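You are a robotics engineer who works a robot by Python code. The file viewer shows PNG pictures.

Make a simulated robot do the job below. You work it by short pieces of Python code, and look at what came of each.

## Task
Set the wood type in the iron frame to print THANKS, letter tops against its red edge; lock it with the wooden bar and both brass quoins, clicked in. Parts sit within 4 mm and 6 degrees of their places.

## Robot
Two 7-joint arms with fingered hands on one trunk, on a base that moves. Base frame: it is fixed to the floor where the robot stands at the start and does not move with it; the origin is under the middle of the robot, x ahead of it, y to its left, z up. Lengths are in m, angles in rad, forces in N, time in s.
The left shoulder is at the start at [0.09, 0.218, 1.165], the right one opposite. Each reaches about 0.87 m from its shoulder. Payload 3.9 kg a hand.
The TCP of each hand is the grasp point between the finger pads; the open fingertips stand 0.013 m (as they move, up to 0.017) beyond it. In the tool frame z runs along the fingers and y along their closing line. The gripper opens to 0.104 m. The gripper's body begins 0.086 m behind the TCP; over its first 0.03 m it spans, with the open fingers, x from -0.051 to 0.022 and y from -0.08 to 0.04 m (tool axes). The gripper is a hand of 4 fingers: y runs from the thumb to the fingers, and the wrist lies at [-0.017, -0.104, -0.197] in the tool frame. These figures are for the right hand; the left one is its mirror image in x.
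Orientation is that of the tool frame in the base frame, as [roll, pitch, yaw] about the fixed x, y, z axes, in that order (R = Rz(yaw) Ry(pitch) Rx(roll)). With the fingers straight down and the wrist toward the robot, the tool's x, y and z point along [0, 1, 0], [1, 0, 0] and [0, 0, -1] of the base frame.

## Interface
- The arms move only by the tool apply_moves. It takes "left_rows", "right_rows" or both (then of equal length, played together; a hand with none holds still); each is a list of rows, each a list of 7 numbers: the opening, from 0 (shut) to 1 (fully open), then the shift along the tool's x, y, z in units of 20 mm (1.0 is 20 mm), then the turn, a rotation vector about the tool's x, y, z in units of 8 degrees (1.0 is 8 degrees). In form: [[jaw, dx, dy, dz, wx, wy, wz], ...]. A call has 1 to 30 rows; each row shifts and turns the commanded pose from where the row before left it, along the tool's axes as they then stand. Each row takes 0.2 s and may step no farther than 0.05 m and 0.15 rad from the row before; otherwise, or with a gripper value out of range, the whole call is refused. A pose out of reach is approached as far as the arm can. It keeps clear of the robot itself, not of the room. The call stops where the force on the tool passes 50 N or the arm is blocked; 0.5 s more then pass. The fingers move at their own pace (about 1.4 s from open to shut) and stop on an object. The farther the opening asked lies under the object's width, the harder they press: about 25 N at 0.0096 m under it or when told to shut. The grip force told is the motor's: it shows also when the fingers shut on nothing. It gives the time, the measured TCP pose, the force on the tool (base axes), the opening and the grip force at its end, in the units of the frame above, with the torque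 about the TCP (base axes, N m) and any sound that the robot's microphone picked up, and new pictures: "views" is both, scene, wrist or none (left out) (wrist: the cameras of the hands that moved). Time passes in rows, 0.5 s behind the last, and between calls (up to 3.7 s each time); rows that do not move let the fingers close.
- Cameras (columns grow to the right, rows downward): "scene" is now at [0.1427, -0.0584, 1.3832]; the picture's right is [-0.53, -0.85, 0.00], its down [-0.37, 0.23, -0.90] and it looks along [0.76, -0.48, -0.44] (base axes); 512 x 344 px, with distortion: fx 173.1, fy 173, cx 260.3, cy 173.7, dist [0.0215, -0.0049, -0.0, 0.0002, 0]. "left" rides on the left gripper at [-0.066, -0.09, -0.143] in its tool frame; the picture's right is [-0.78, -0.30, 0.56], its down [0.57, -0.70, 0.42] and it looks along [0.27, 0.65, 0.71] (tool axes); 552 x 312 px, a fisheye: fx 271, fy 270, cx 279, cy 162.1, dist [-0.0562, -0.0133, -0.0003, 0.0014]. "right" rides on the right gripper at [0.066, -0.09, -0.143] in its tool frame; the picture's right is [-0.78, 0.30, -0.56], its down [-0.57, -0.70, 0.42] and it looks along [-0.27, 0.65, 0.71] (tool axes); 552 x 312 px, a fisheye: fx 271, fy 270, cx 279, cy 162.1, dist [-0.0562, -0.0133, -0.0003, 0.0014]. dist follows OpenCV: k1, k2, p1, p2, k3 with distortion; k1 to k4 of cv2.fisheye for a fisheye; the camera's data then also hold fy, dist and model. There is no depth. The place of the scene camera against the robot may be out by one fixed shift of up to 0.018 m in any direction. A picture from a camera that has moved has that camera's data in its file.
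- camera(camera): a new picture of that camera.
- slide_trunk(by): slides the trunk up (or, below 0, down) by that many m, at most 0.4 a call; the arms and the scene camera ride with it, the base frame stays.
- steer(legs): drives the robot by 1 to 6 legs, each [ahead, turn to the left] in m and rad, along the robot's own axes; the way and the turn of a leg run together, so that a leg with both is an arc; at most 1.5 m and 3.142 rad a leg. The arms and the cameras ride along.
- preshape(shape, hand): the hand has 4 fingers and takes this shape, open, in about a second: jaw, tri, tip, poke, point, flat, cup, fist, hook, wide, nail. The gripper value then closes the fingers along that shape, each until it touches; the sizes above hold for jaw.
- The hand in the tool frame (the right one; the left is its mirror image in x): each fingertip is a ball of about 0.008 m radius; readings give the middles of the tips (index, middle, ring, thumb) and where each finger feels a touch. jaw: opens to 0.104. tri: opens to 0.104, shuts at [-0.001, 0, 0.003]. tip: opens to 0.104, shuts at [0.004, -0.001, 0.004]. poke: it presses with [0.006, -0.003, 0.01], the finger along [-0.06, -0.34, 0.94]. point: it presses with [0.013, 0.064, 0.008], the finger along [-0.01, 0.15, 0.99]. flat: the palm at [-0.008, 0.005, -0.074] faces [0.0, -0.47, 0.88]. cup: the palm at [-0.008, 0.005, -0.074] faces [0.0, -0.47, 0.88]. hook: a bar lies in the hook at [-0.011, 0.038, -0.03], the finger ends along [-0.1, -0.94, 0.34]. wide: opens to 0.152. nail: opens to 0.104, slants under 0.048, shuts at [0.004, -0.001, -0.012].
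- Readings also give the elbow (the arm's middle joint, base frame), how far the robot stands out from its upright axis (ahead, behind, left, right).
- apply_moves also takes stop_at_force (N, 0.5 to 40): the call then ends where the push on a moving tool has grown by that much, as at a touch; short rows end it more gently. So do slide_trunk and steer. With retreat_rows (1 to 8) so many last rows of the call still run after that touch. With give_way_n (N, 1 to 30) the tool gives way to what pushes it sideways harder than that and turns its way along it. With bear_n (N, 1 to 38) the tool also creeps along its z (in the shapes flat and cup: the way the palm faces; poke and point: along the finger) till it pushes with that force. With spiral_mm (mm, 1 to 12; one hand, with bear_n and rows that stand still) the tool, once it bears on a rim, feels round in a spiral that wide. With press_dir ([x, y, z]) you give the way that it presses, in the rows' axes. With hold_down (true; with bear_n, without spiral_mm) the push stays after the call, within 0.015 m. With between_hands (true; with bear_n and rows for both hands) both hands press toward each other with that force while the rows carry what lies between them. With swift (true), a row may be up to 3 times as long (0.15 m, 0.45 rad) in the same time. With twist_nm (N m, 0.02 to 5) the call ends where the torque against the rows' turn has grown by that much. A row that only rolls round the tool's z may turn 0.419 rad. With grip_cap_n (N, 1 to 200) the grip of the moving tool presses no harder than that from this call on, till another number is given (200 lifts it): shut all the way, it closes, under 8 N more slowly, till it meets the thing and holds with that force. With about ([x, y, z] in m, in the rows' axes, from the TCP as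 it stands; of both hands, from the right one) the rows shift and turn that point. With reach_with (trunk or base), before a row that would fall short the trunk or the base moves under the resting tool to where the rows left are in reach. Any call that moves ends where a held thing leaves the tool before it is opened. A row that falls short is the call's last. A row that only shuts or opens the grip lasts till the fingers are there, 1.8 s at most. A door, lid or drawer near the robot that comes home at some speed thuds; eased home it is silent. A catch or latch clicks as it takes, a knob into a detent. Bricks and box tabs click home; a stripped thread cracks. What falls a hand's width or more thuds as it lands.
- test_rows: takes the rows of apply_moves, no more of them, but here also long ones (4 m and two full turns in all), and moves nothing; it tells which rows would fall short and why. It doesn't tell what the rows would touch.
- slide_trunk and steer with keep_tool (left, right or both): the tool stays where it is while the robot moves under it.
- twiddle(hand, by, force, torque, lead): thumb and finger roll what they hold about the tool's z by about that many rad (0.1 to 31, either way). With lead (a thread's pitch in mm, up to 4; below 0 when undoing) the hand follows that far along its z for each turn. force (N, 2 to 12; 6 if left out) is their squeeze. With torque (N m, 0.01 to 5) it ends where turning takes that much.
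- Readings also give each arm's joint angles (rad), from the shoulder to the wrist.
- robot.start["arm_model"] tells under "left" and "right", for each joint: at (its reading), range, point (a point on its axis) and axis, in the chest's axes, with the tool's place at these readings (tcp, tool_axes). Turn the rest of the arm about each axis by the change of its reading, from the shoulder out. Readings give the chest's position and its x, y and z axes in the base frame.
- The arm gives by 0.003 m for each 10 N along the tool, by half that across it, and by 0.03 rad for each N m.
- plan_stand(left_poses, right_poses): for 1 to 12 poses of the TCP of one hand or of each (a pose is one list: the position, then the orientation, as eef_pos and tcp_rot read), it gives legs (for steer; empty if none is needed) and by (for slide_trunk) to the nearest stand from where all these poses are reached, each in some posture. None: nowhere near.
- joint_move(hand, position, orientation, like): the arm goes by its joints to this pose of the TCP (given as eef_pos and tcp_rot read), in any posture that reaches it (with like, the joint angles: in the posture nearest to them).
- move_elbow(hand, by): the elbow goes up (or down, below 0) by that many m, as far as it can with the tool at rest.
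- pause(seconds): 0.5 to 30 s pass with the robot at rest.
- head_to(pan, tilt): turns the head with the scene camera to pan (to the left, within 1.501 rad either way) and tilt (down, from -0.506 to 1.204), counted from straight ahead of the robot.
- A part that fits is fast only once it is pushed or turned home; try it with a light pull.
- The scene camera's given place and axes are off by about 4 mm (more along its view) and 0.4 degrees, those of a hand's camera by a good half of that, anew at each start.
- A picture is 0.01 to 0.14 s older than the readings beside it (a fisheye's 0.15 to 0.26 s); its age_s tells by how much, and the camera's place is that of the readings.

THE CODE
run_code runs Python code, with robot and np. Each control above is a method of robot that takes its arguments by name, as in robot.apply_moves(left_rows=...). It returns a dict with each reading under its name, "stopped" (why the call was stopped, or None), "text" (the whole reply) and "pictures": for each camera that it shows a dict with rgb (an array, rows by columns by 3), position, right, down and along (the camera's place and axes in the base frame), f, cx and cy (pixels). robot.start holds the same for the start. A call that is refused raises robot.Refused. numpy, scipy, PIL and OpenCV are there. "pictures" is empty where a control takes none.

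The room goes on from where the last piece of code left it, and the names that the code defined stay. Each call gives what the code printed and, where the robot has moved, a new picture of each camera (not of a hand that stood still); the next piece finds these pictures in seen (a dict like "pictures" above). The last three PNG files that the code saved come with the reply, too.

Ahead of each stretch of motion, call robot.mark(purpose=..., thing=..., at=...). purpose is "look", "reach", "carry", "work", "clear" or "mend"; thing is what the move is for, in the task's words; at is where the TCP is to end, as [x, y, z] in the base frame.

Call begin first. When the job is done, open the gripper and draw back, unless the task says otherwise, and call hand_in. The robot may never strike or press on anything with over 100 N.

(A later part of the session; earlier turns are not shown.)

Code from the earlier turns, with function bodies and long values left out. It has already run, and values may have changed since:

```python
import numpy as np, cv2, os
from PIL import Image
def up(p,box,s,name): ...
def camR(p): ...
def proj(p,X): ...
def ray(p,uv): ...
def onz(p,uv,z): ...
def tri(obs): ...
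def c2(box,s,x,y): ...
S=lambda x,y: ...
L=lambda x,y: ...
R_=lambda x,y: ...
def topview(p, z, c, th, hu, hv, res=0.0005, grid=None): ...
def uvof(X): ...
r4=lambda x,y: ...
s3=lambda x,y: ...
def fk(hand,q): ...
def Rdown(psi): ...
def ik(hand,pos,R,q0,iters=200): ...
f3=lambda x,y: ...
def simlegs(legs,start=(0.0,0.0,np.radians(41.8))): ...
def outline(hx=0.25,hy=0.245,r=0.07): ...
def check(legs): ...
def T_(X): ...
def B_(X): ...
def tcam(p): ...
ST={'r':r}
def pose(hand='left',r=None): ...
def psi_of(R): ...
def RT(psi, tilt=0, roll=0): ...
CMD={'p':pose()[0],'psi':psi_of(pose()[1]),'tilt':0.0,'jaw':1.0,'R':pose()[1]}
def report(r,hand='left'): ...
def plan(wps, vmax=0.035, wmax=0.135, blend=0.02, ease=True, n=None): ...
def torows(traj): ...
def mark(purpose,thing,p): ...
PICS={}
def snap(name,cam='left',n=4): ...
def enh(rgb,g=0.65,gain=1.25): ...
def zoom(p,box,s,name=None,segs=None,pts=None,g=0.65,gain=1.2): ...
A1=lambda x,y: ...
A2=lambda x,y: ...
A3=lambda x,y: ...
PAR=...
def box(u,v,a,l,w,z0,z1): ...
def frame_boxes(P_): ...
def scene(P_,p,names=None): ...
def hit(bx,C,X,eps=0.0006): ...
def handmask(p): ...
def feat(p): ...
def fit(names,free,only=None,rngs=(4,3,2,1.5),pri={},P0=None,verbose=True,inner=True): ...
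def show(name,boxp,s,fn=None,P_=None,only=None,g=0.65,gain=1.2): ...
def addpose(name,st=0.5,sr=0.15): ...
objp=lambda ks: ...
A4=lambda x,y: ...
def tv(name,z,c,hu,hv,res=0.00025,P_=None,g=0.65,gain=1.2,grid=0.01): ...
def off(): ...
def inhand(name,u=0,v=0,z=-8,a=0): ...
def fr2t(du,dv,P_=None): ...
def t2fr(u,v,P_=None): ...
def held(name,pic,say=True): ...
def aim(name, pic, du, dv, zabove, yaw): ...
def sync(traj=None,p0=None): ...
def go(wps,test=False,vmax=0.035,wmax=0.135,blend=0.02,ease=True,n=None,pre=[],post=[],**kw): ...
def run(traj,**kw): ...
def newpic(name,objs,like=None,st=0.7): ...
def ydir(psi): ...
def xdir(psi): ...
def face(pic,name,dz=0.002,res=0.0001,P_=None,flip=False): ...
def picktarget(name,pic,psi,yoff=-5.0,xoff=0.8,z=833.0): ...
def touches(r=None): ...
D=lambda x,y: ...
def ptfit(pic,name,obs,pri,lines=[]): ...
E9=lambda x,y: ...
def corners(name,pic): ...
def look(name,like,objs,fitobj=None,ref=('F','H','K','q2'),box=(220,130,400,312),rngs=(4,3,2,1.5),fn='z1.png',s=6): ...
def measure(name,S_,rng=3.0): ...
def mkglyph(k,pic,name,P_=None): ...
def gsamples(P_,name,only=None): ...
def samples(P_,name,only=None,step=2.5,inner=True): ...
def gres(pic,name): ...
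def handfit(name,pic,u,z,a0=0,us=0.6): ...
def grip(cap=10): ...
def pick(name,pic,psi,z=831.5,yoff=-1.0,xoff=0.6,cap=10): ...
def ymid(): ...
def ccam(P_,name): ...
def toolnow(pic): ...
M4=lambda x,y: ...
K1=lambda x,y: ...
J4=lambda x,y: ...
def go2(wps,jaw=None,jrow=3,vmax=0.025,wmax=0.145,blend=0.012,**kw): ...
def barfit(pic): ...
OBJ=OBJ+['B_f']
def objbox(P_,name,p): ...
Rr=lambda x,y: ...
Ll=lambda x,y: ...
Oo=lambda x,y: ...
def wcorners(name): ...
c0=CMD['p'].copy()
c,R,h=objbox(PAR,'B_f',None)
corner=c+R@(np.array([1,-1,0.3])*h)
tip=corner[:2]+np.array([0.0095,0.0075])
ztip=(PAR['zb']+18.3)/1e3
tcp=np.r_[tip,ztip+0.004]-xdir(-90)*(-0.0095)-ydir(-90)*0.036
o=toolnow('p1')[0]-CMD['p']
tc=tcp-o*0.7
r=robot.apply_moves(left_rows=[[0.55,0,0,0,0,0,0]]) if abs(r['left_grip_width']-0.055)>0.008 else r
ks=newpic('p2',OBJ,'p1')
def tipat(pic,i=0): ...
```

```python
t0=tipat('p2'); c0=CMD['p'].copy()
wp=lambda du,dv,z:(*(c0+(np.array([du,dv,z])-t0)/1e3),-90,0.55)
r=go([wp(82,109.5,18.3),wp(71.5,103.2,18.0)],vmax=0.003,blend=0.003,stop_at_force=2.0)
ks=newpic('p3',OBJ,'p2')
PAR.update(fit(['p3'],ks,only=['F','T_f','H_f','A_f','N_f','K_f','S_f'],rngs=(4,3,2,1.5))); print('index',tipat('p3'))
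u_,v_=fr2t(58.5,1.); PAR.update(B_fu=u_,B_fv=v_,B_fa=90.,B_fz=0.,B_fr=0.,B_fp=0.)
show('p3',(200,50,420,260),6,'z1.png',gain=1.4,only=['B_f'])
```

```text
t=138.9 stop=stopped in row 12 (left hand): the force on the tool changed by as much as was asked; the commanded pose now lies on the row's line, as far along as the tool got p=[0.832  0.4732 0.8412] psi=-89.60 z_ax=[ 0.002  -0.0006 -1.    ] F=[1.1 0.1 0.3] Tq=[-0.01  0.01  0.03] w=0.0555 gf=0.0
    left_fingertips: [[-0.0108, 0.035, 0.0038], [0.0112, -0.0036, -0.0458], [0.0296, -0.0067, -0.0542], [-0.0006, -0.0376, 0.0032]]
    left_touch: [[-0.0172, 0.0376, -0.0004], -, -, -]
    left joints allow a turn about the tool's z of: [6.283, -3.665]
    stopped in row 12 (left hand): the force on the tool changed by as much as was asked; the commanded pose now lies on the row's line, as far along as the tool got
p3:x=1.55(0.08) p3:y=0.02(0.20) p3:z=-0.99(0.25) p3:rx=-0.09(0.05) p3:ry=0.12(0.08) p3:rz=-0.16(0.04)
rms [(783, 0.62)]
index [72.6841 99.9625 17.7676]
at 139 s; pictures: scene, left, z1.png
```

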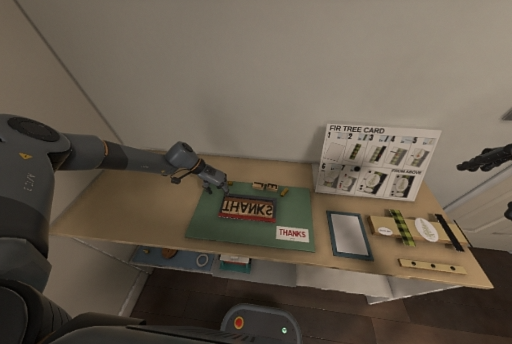

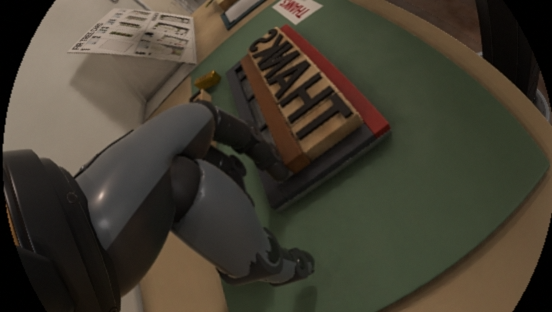

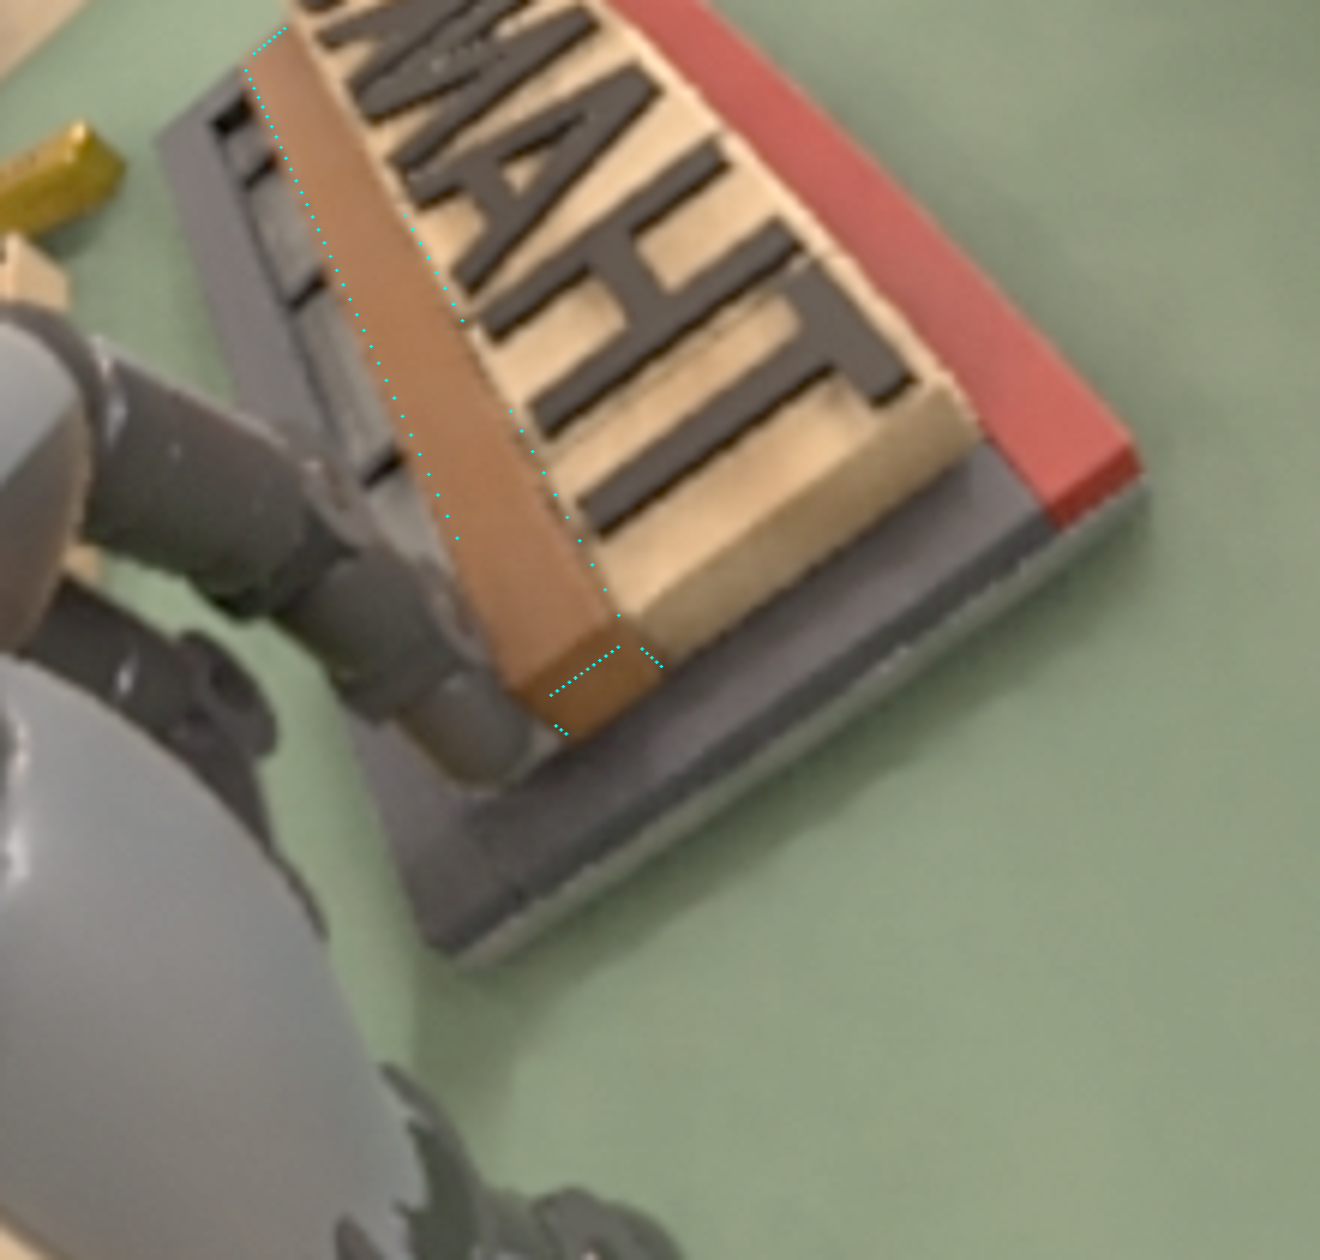

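```python
PAR.update(B_fz=3.7,B_fp=-2.2)
Qx=fit(['p3'],['B_f'+k for k in 'uvzarp'],only=['B_f'],rngs=(4,3,2,1.5),pri={'B_fr':(0,2),'B_fz':(3.5,1.5),'B_fu':(808.3,0.6)}); PAR.update(Qx); wcorners('B_f')
show('p3',(265,130,345,200),14,'z1.png',gain=1.6,only=['B_f','F'])
```

```text
B_fu=808.49(0.32) B_fv=342.41(1.09) B_fz=4.43(0.92) B_fa=90.11(0.17) B_fr=-0.13(1.32) B_fp=-1.62(0.26)
rms [(81, 0.28)]
(-1, 1, -1) [ 50.7 -94.9] 1.6
(1, 1, -1) [ 51.5 101.1] 7.2
(-1, -1, -1) [ 66.  -94.9] 1.7
(1, -1, -1) [ 66.7 101. ] 7.2
at 139 s; pictures: z1.png
```

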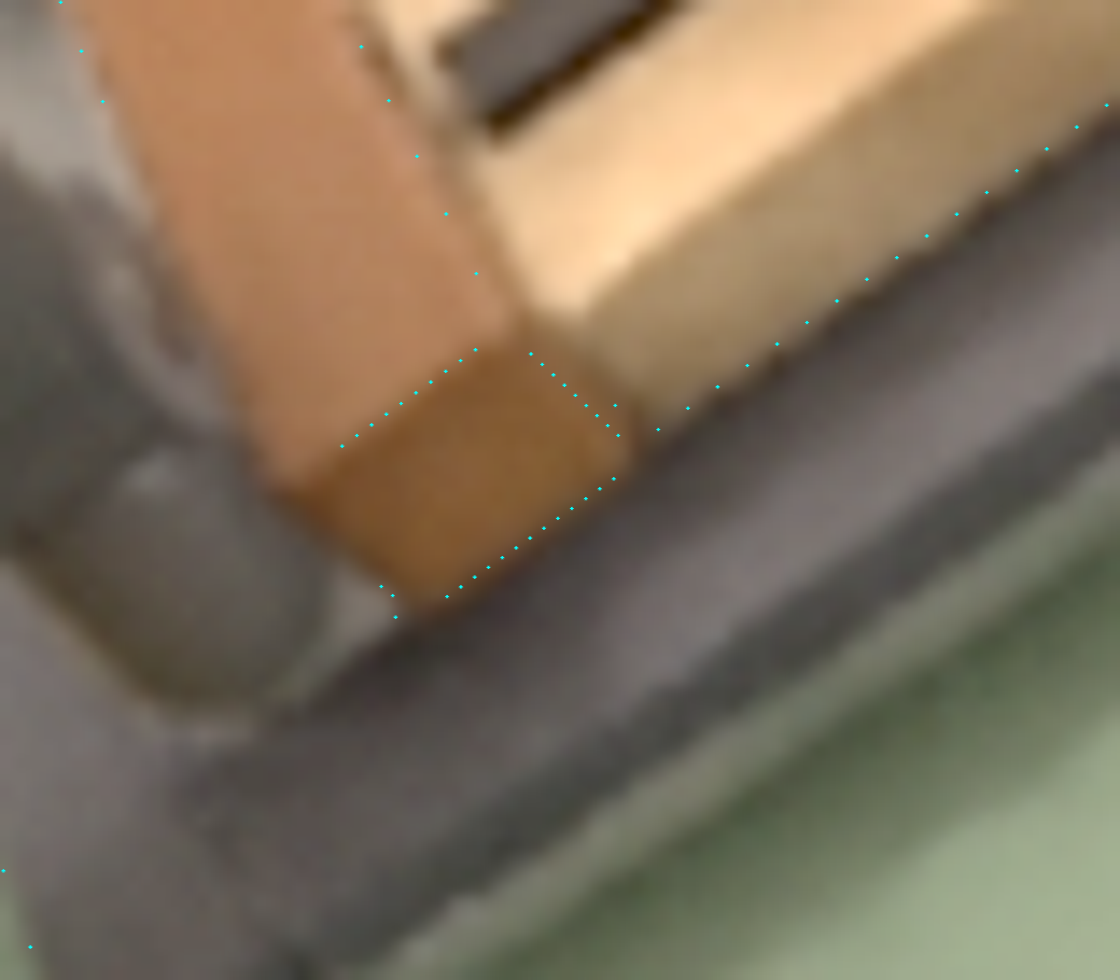

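```python
t0=tipat('p3'); c0=CMD['p'].copy()
wp=lambda du,dv,z:(*(c0+(np.array([du,dv,z])-t0)/1e3),-90,0.55)
r=go([wp(76,110,18.2),wp(69,116.5,18.2),wp(63.3,115.5,18.0),wp(63.0,105.8,17.8)],vmax=0.0045,blend=0.004,stop_at_force=2.5)
ks=newpic('p4',OBJ,'p3')
PAR.update(fit(['p4'],ks,only=['F','T_f','H_f','A_f','N_f','K_f','S_f'],rngs=(4,3,2,1.5))); print('index',tipat('p4'))
u_,v_=fr2t(58.5,0.5); PAR.update(B_fu=u_,B_fv=v_,B_fa=90.2,B_fz=0.,B_fr=0.,B_fp=0.)
show('p4',(200,50,420,260),6,'z1.png',gain=1.4,only=['B_f'])
```

```text
t=141.1 stop=None p=[0.822  0.4803 0.8419] psi=-89.71 z_ax=[ 0.002   0.0006 -1.    ] F=[-0.3 -0.7 -0.8] Tq=[ 0.01 -0.01  0.02] w=0.0576 gf=0.1
    left_fingertips: [[-0.0108, 0.035, 0.0038], [0.0112, -0.0036, -0.0458], [0.0296, -0.0067, -0.0542], [-0.0006, -0.0376, 0.0032]]
    left joints allow a turn about the tool's z of: [6.283, -3.665]
p4:x=0.34(0.09) p4:y=-0.13(0.21) p4:z=-0.64(0.24) p4:rx=-0.15(0.04) p4:ry=0.18(0.08) p4:rz=-0.24(0.04)
rms [(777, 0.6)]
index [ 62.2466 107.4401  17.7132]
at 141 s; pictures: scene, left, z1.png
```

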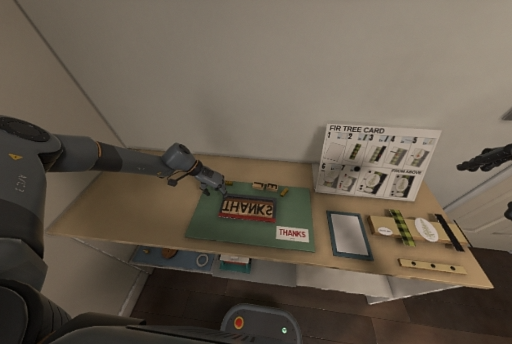

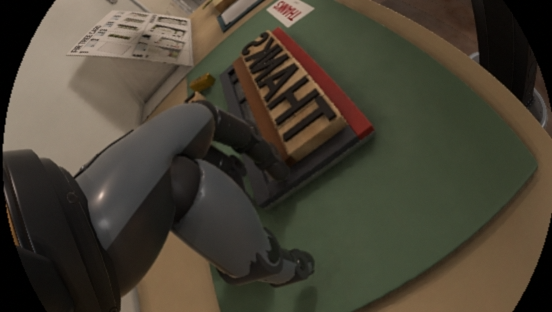

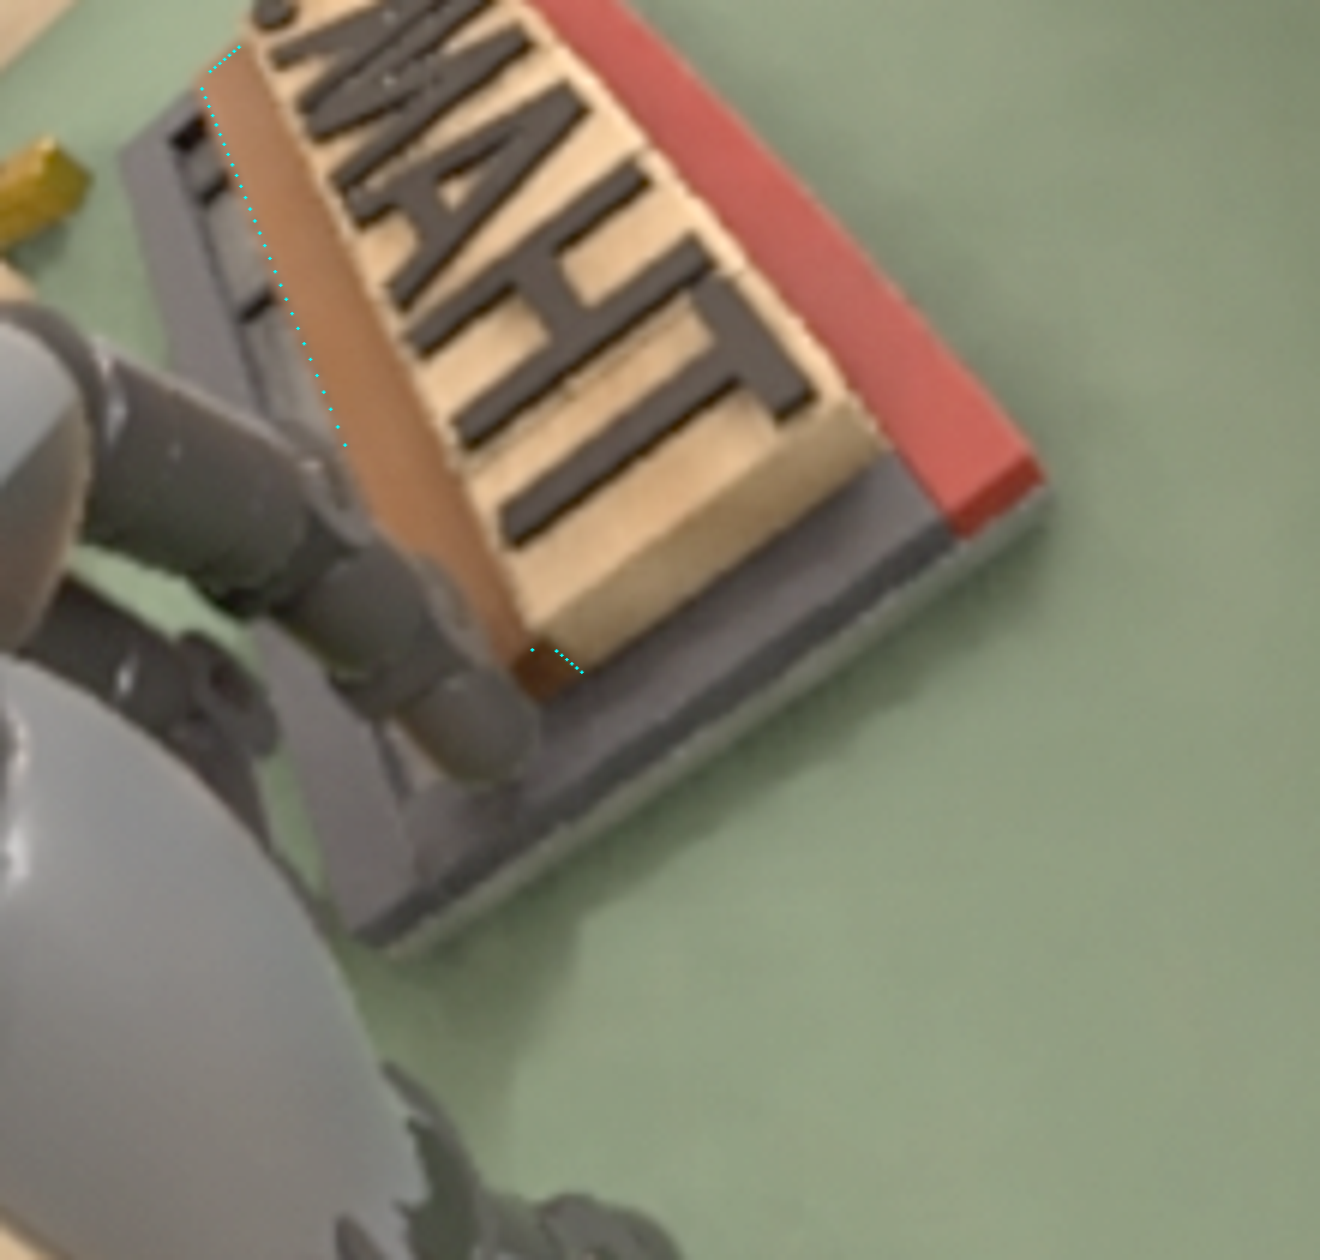

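```python
p=robot.camera(camera='left')['pictures']['left']; Image.fromarray(p['rgb']).resize((1104,624),Image.BICUBIC).save('z1.png')
p=robot.camera(camera='scene')['pictures']['scene']; Image.fromarray(p['rgb']).resize((1536,1032),Image.BICUBIC).save('z2.png')
```

```text
at 141 s; pictures: z1.png, z2.png
```

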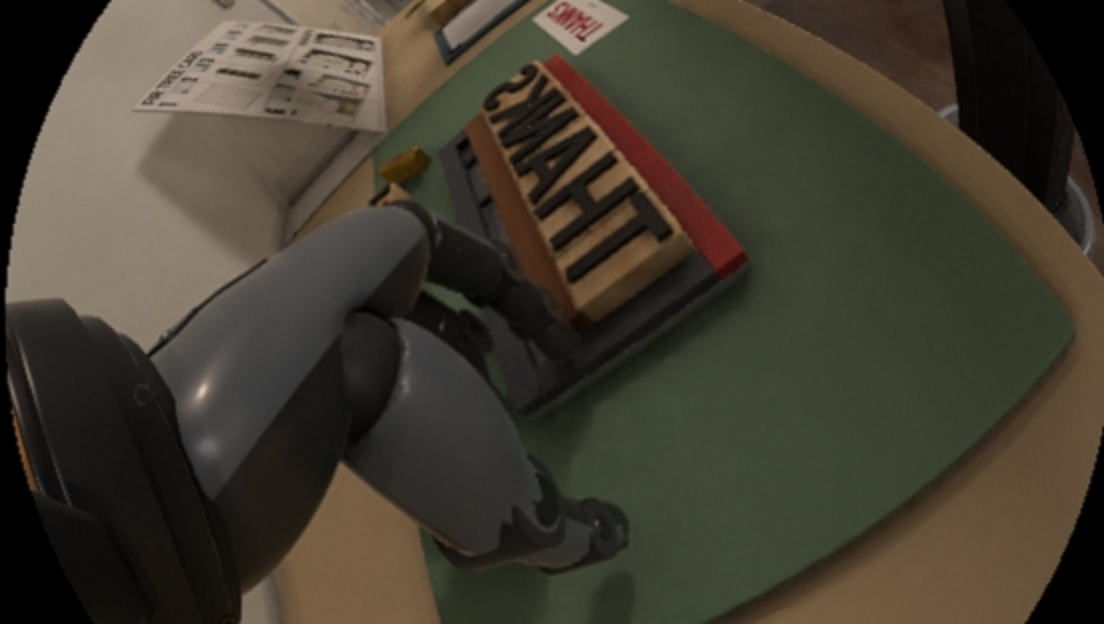

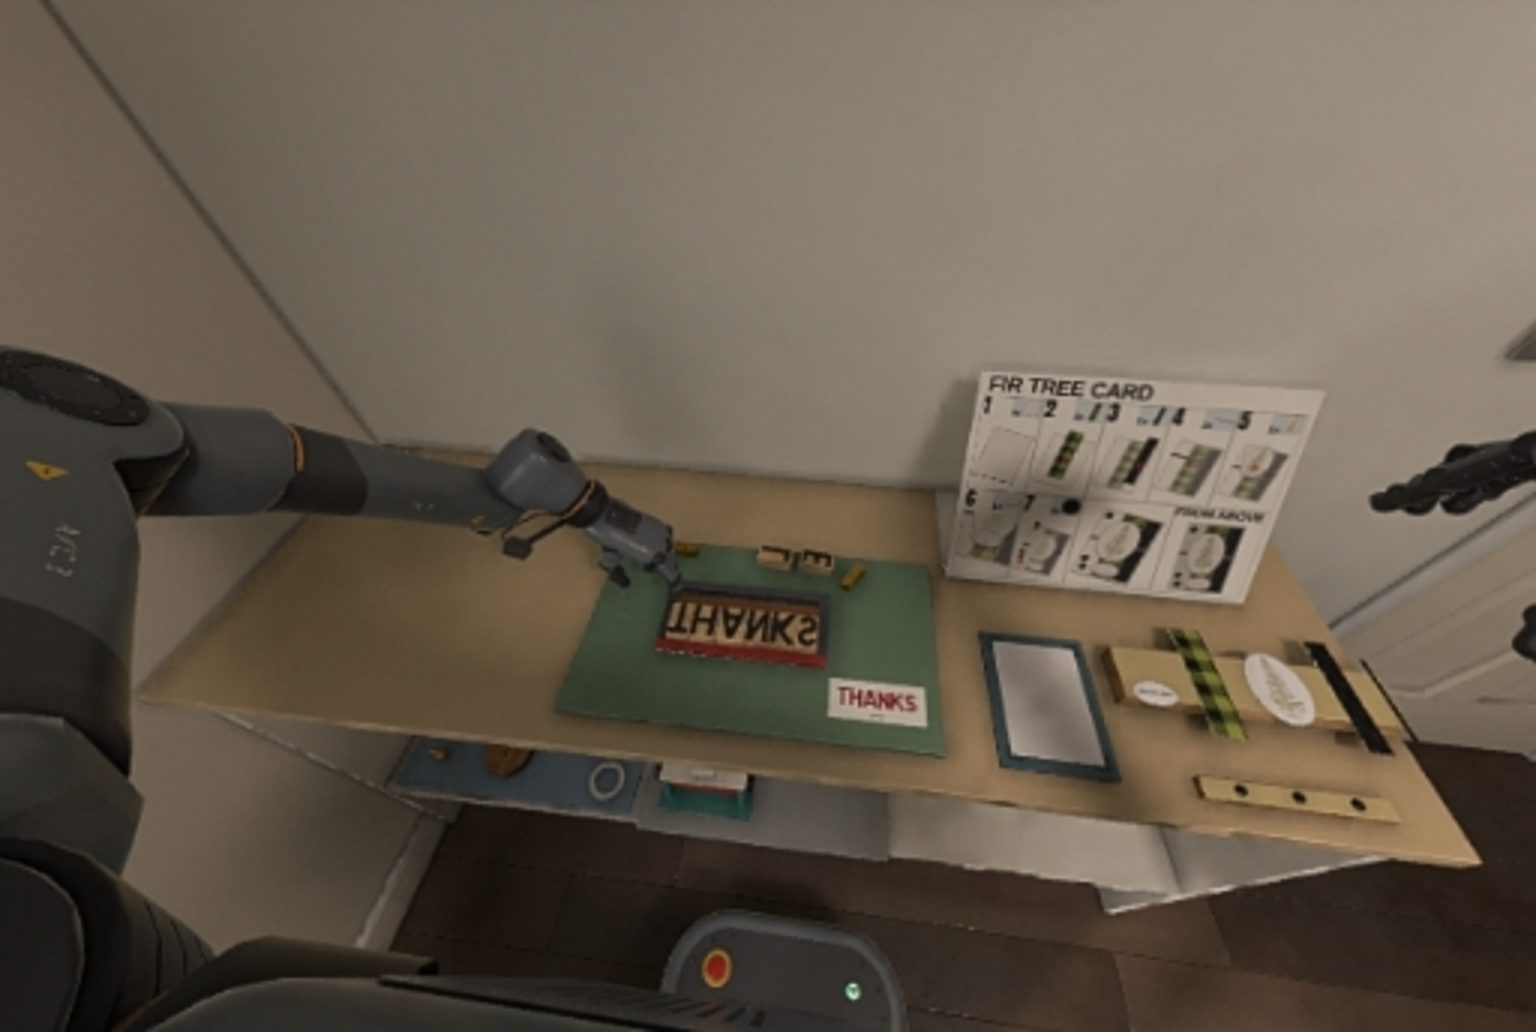

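```python
psi=-81.0
tg=np.array([PAR['q1u'],PAR['q1v'],0])/1e3-ydir(psi)*(-1.2e-3)-xdir(psi)*(-5.4e-3); print(tg)
wps=[(0.826,0.482,0.860,-90,0.55),(0.86,0.472,0.868,-86,0.55),(tg[0],tg[1],0.860,psi,0.55)]
t=go(wps,test=True,vmax=0.02,blend=0.012)
mark('reach','left brass quoin',(tg[0],tg[1],0.8295))
r=go(wps,vmax=0.02,blend=0.012)
print(r['left_fingertips'])
ks=newpic('r1',OBJ,'p4')
PAR.update(fit(['r1'],ks,only=['F','T_f','H_f','A_f','N_f','K_f','S_f'],rngs=(4,3,2,1.5)))
show('r1',(180,0,460,312),4,'z1.png',gain=1.5)
zoom(PICS['r1'],(180,0,460,312),4,'z2.png',gain=1.5);
```

```text
[0.908  0.4539 0.    ]
8 rows; every row is in reach
left fingertips at the last pose, as now bent (base frame): [[0.951, -0.293, 0.856], [0.99, -0.271, 0.905], [1.008, -0.279, 0.914], [0.999, -0.237, 0.857]]
t=143.1 stop=None p=[0.9072 0.4545 0.8601] psi=-80.83 z_ax=[ 0.004   0.0001 -1.    ] F=[ 0.2 -0.2  0.4] Tq=[0.   0.03 0.  ] w=0.0576 gf=0.1
    left_fingertips: [[-0.0108, 0.035, 0.0038], [0.0112, -0.0036, -0.0458], [0.0296, -0.0067, -0.0542], [-0.0006, -0.0376, 0.0032]]
    left joints allow a turn about the tool's z of: [0.698, -3.84]
[[-0.0108, 0.035, 0.0038], [0.0112, -0.0036, -0.0458], [0.0296, -0.0067, -0.0542], [-0.0006, -0.0376, 0.0032]]
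r1:x=0.47(0.11) r1:y=-0.12(0.15) r1:z=0.02(0.30) r1:rx=-0.08(0.05) r1:ry=-0.09(0.08) r1:rz=-0.14(0.04)
rms [(758, 0.61)]
at 143 s; pictures: scene, left, z1.png, z2.png
```

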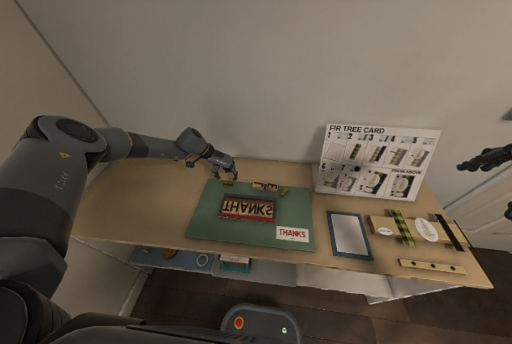

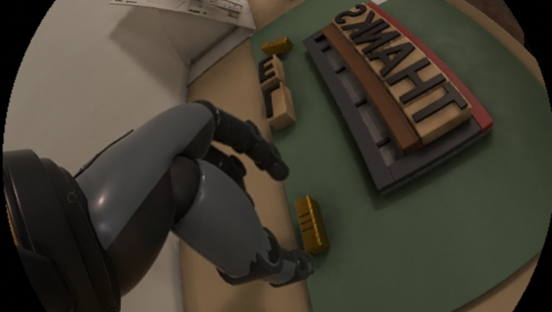

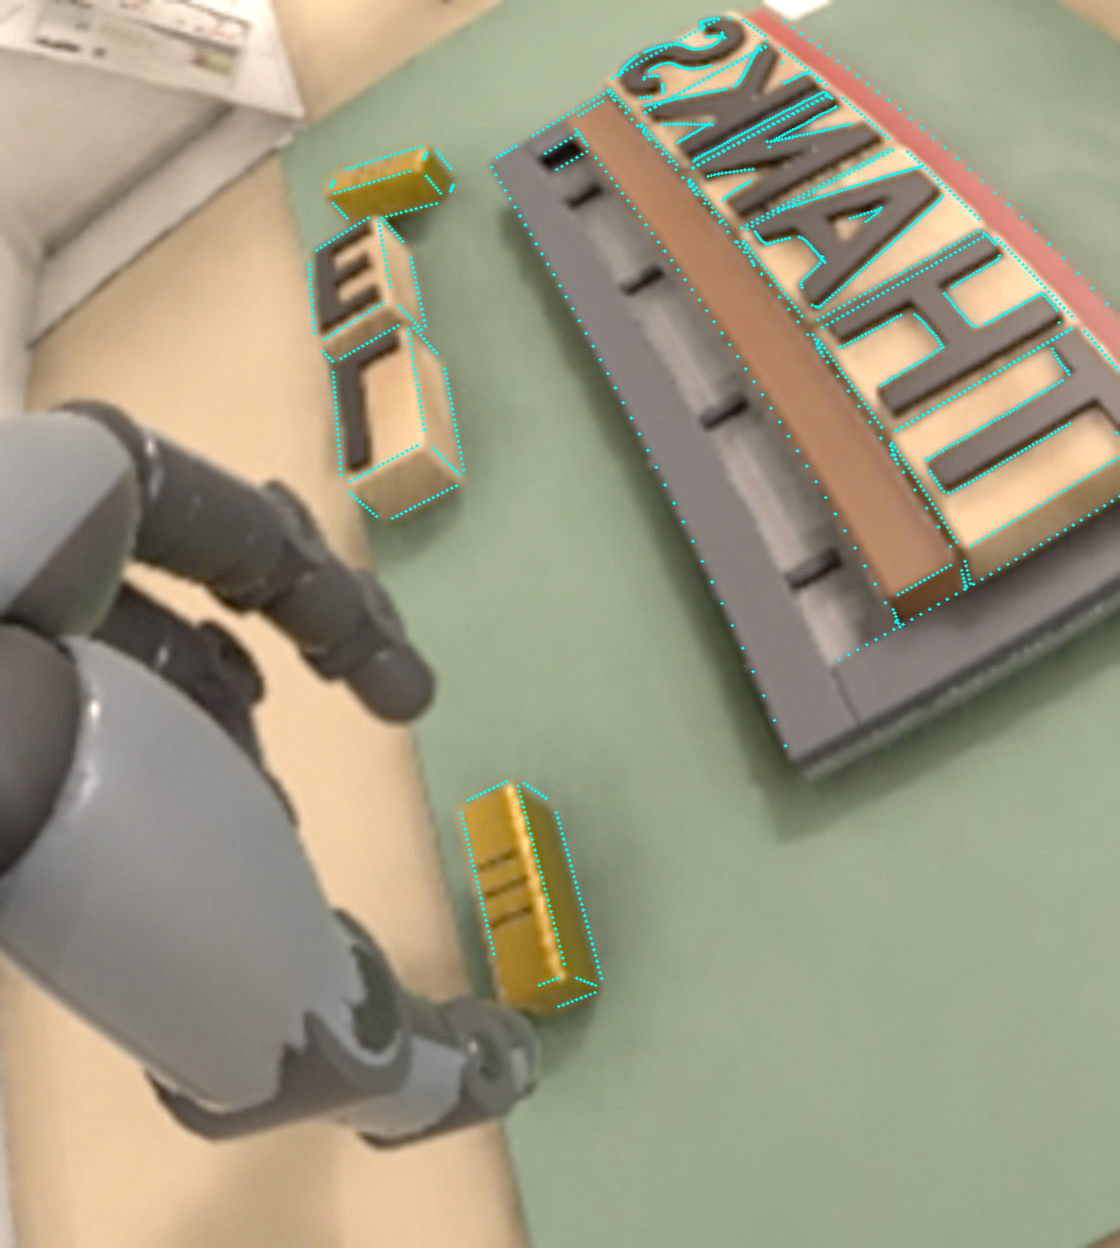

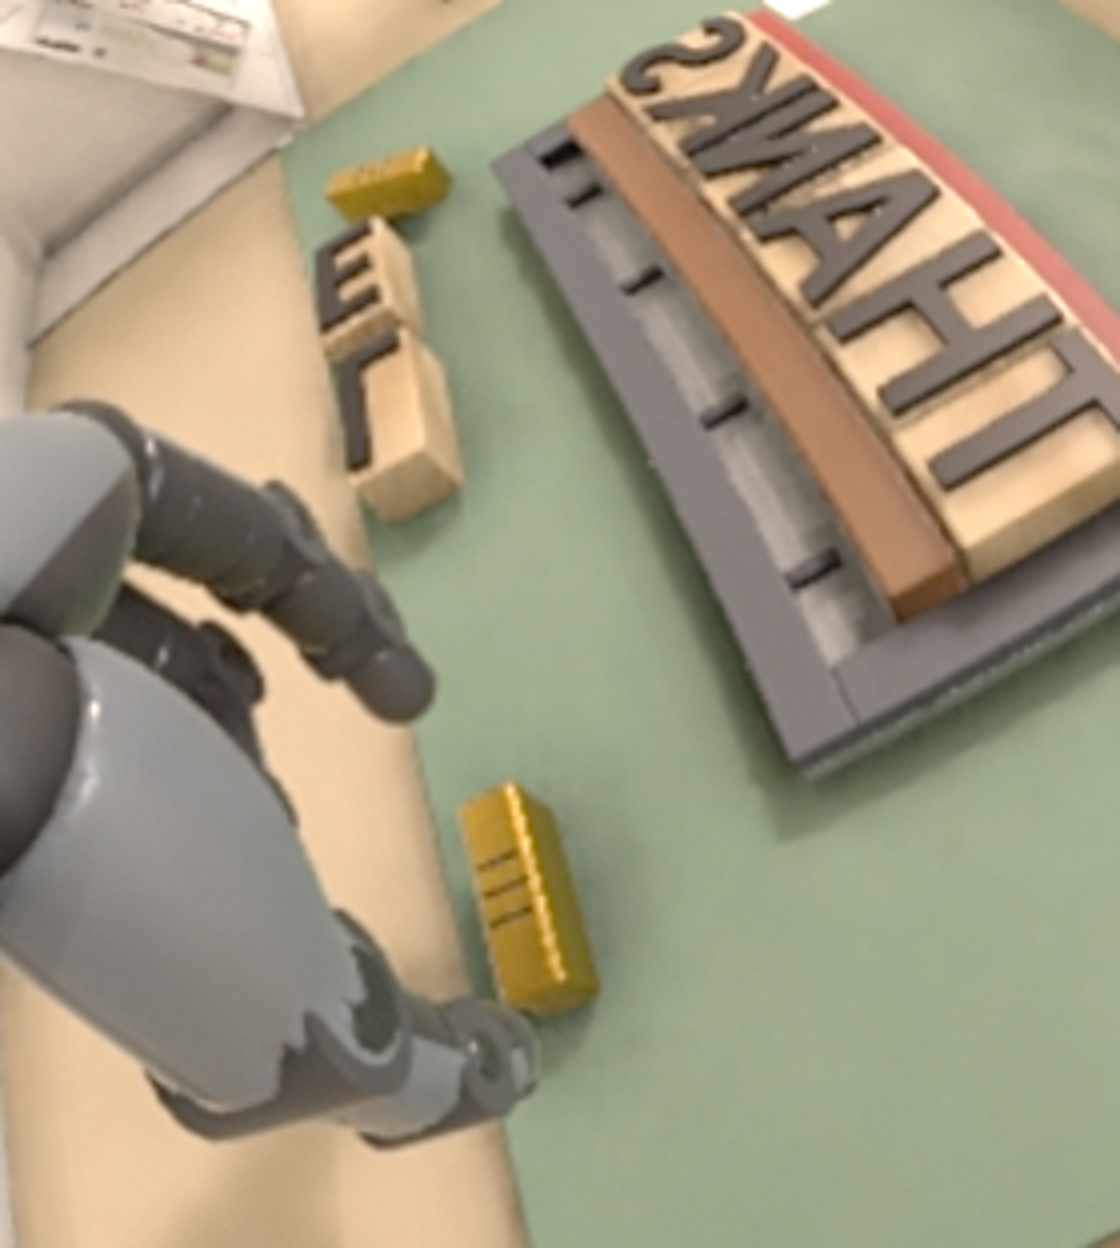

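```python
P1=fit(['r1'],objp(['q1'])+['B_fu','B_fv','B_fa'],only=['q1','B_f'],rngs=(5,4,3,2,1.5))
PAR.update(P1)
print('bar',t2fr(PAR['B_fu'],PAR['B_fv']),PAR['B_fa']-PAR['fa']); wcorners('B_f')
P2=fit(['r1'],['B_fu','B_fv','B_fa','B_fz','B_fr','B_fp'],only=['B_f'],rngs=(5,4,3,2,1.5))
P3=fit(['r1'],objp(['T_f','H_f','A_f','N_f','K_f','S_f']),only=['T_f','H_f','A_f','N_f','K_f','S_f'],rngs=(3,2,1.5))
for o in ['T_f','H_f','A_f','N_f','K_f','S_f']: print(o,t2fr(P3[o+'u'],P3[o+'v']).round(1),round(P3[o+'a']-PAR['fa'],1))
show('r1',(295,0,375,90),12,'z1.png',gain=1.5)
zoom(PICS['r1'],(295,0,375,90),12,'z2.png',gain=1.5);
show('r1',(280,185,345,265),12,'z3.png',gain=1.5);
```

```text
q1u=903.14(0.08) q1v=454.88(0.16) q1a=-90.57(0.37) B_fu=809.18(0.11) B_fv=339.84(0.19) B_fa=90.55(0.08)
rms [(130, 0.52)]
bar [59.4048  0.2753] 90.22954978459242
(-1, 1, -1) [ 52.2 -97.8] 0.0
(1, 1, -1) [51.4 98.2] 0.0
(-1, -1, -1) [ 67.4 -97.7] 0.0
(1, -1, -1) [66.6 98.3] 0.0
B_fu=808.91(0.46) B_fv=337.84(3.95) B_fa=90.57(0.17) B_fz=-0.98(4.42) B_fr=1.45(2.10) B_fp=1.30(1.34)
rms [(48, 0.43)]
T_fu=775.00(0.11) T_fv=423.71(0.06) T_fa=180.96(0.28) H_fu=774.77(0.09) H_fv=392.24(0.07) H_fa=0.63(0.25) A_fu=775.76(0.11) A_fv=354.38(0.08) A_fa=180.38(0.29) N_fu=774.40(0.18) N_fv=320.04(0.11) N_fa=0.57(0.41) K_fu=775.87(0.21) K_fv=284.94(0.12) K_fa=-0.60(0.43) S_fu=775.51(0.13) S_fv=252.84(0.17) S_fa=-1.01(0.72)
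rms [(649, 0.51)]
T_f [25.7 84.3] 180.6
H_f [25.3 52.9] 0.3
A_f [26.1 15. ] 180.1
N_f [ 24.5 -19.3] 0.2
K_f [ 25.8 -54.4] -0.9
S_f [ 25.2 -86.5] -1.3
at 143 s; pictures: z1.png, z2.png, z3.png
```

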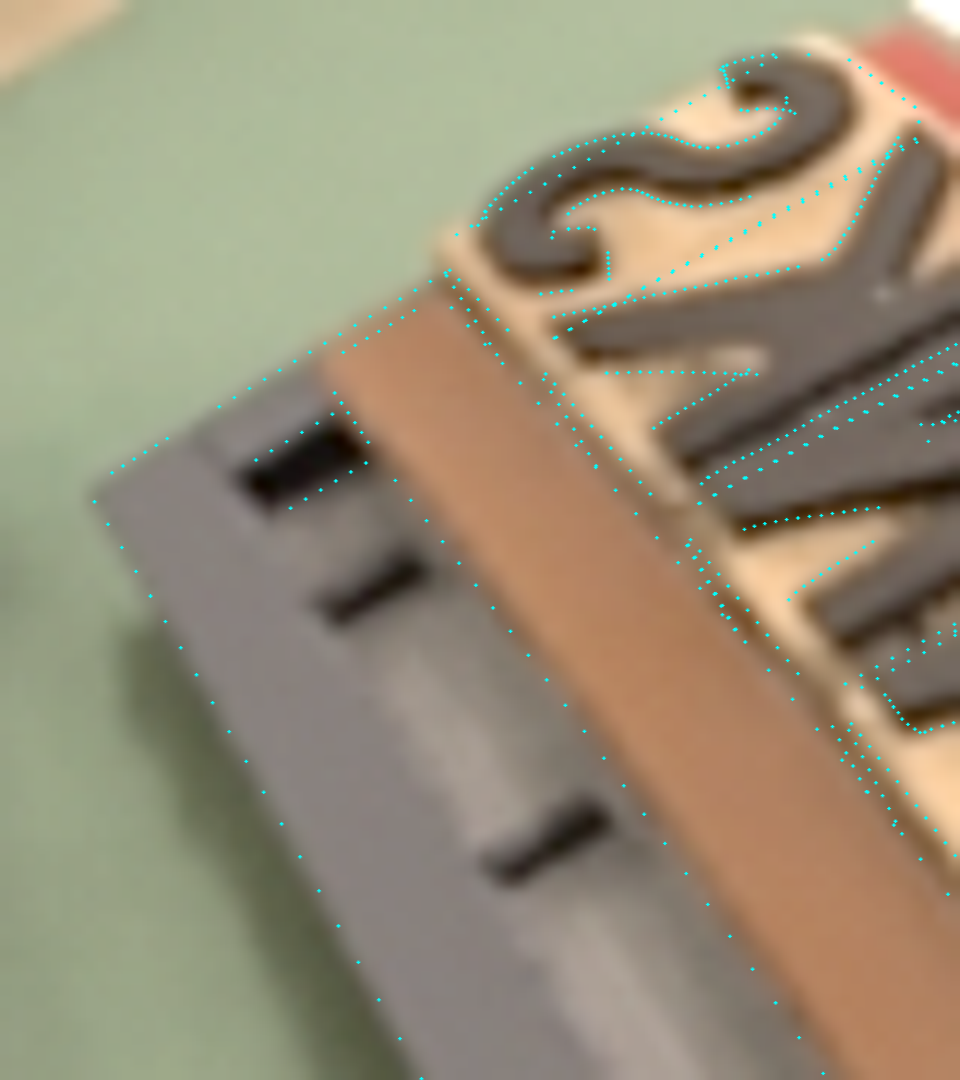

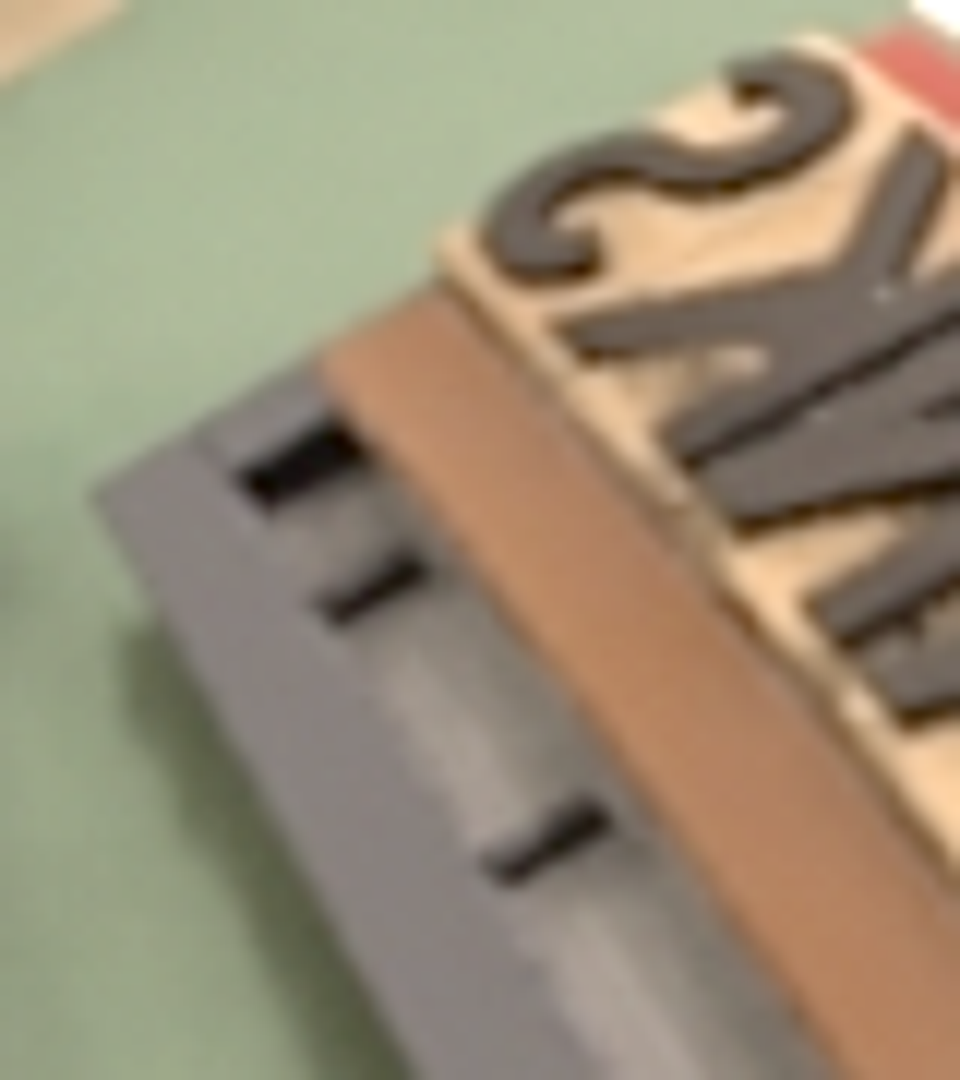

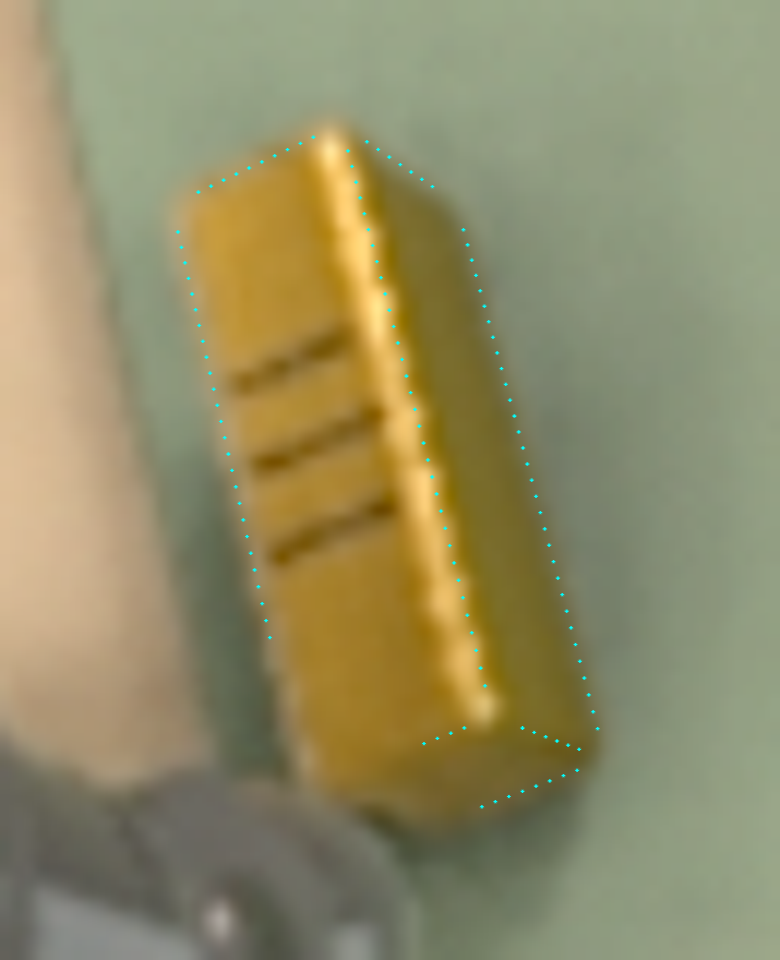

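```python
r=pick('q1','r1',-81.2,z=829.8,yoff=-1.2,xoff=-5.9,cap=12)
print(r['left_fingertips'], r.get('left_touch'))
ks=newpic('r2',[o for o in OBJ],'r1')
PAR.update(fit(['r2'],ks,only=['F','T_f','H_f','A_f','N_f','K_f','S_f'],rngs=(4,3,2,1.5)))
P1=fit(['r2'],objp(['q1']),only=['q1'],rngs=(5,4,3,2,1.5))
show('r2',(220,130,340,260),8,'z1.png',P_=P1,gain=1.5);
```

```text
[0.9089 0.4526 0.829 ] [0.9072 0.4545 0.8601]
t=145.0 stop=None p=[0.9084 0.4534 0.8297] psi=-81.17 z_ax=[ 0.0031 -0.0001 -1.    ] F=[ 0.5 -0.2 -0.2] Tq=[ 0.03 -0.04 -0.03] w=0.0576 gf=0.1
    left_fingertips: [[-0.0108, 0.035, 0.0038], [0.0112, -0.0036, -0.0458], [0.0296, -0.0067, -0.0542], [-0.0006, -0.0376, 0.0032]]
    left joints allow a turn about the tool's z of: [0.524, -3.665]
error [-0.0006  0.0007  0.0007]
t=146.9 stop=None p=[0.9086 0.4533 0.8293] psi=-81.17 z_ax=[ 0.005   0.0002 -1.    ] F=[-0.1 -0.3  0.6] Tq=[ 0.01 -0.01 -0.04] w=0.0383 gf=11.9
    left_mean force: [-0.07, 0.0, 0.08]
    left_fingertips: [[-0.0083, 0.0242, 0.0036], [0.0104, -0.0028, -0.0535], [0.0299, -0.0073, -0.0608], [0.0028, -0.0297, 0.002]]
    left_touch: [[-0.0078, 0.0194, 0.0037], -, -, [-0.0008, -0.0234, 0.0023]]
    left joints allow a turn about the tool's z of: [0.524, -3.665]
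[[-0.0083, 0.0242, 0.0036], [0.0104, -0.0028, -0.0535], [0.0299, -0.0073, -0.0608], [0.0028, -0.0297, 0.002]] [[-0.0078, 0.0194, 0.0037], None, None, [-0.0008, -0.0234, 0.0023]]
r2:x=-0.01(0.10) r2:y=0.06(0.18) r2:z=0.35(0.27) r2:rx=-0.18(0.05) r2:ry=-0.04(0.08) r2:rz=-0.15(0.06)
rms [(584, 0.59)]
q1u=904.21(0.08) q1v=455.61(0.35) q1a=-92.95(0.45)
rms [(52, 0.51)]
at 147 s; pictures: scene, left, z1.png
```

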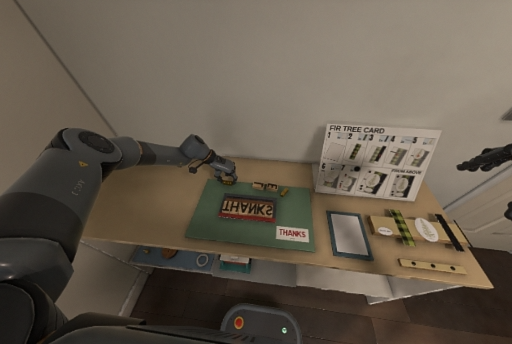

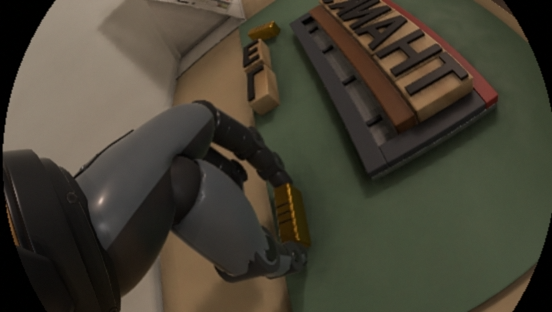

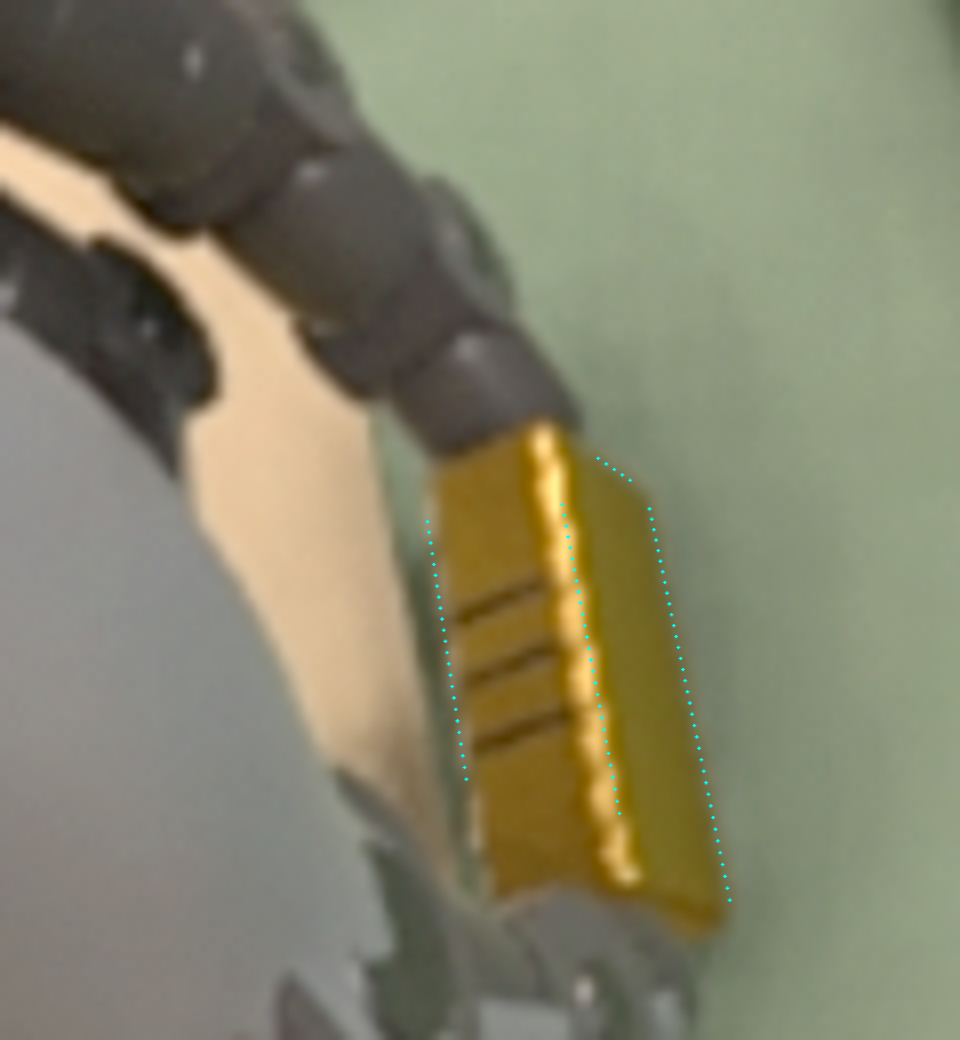

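```python
def tohand(name,pic,P_):
    tp,tR=ccam(P_,pic)['tool']; c,R,h=objbox(P_,name,None)
    x=tR.T@(c-tp)*1e3; Rl=tR.T@R; return x,Rl,h
x,Rl,h=tohand('q1','r2',P1); print(x,Rl,h)
```

```text
[-4.5192 -2.0135  5.5982] [[-0.1995  0.9799  0.0031]
 [ 0.9799  0.1995  0.0018]
 [ 0.0012  0.0034 -1.    ]] [0.0212 0.0066 0.0085]
at 147 s; pictures: none, as the robot has not moved
```

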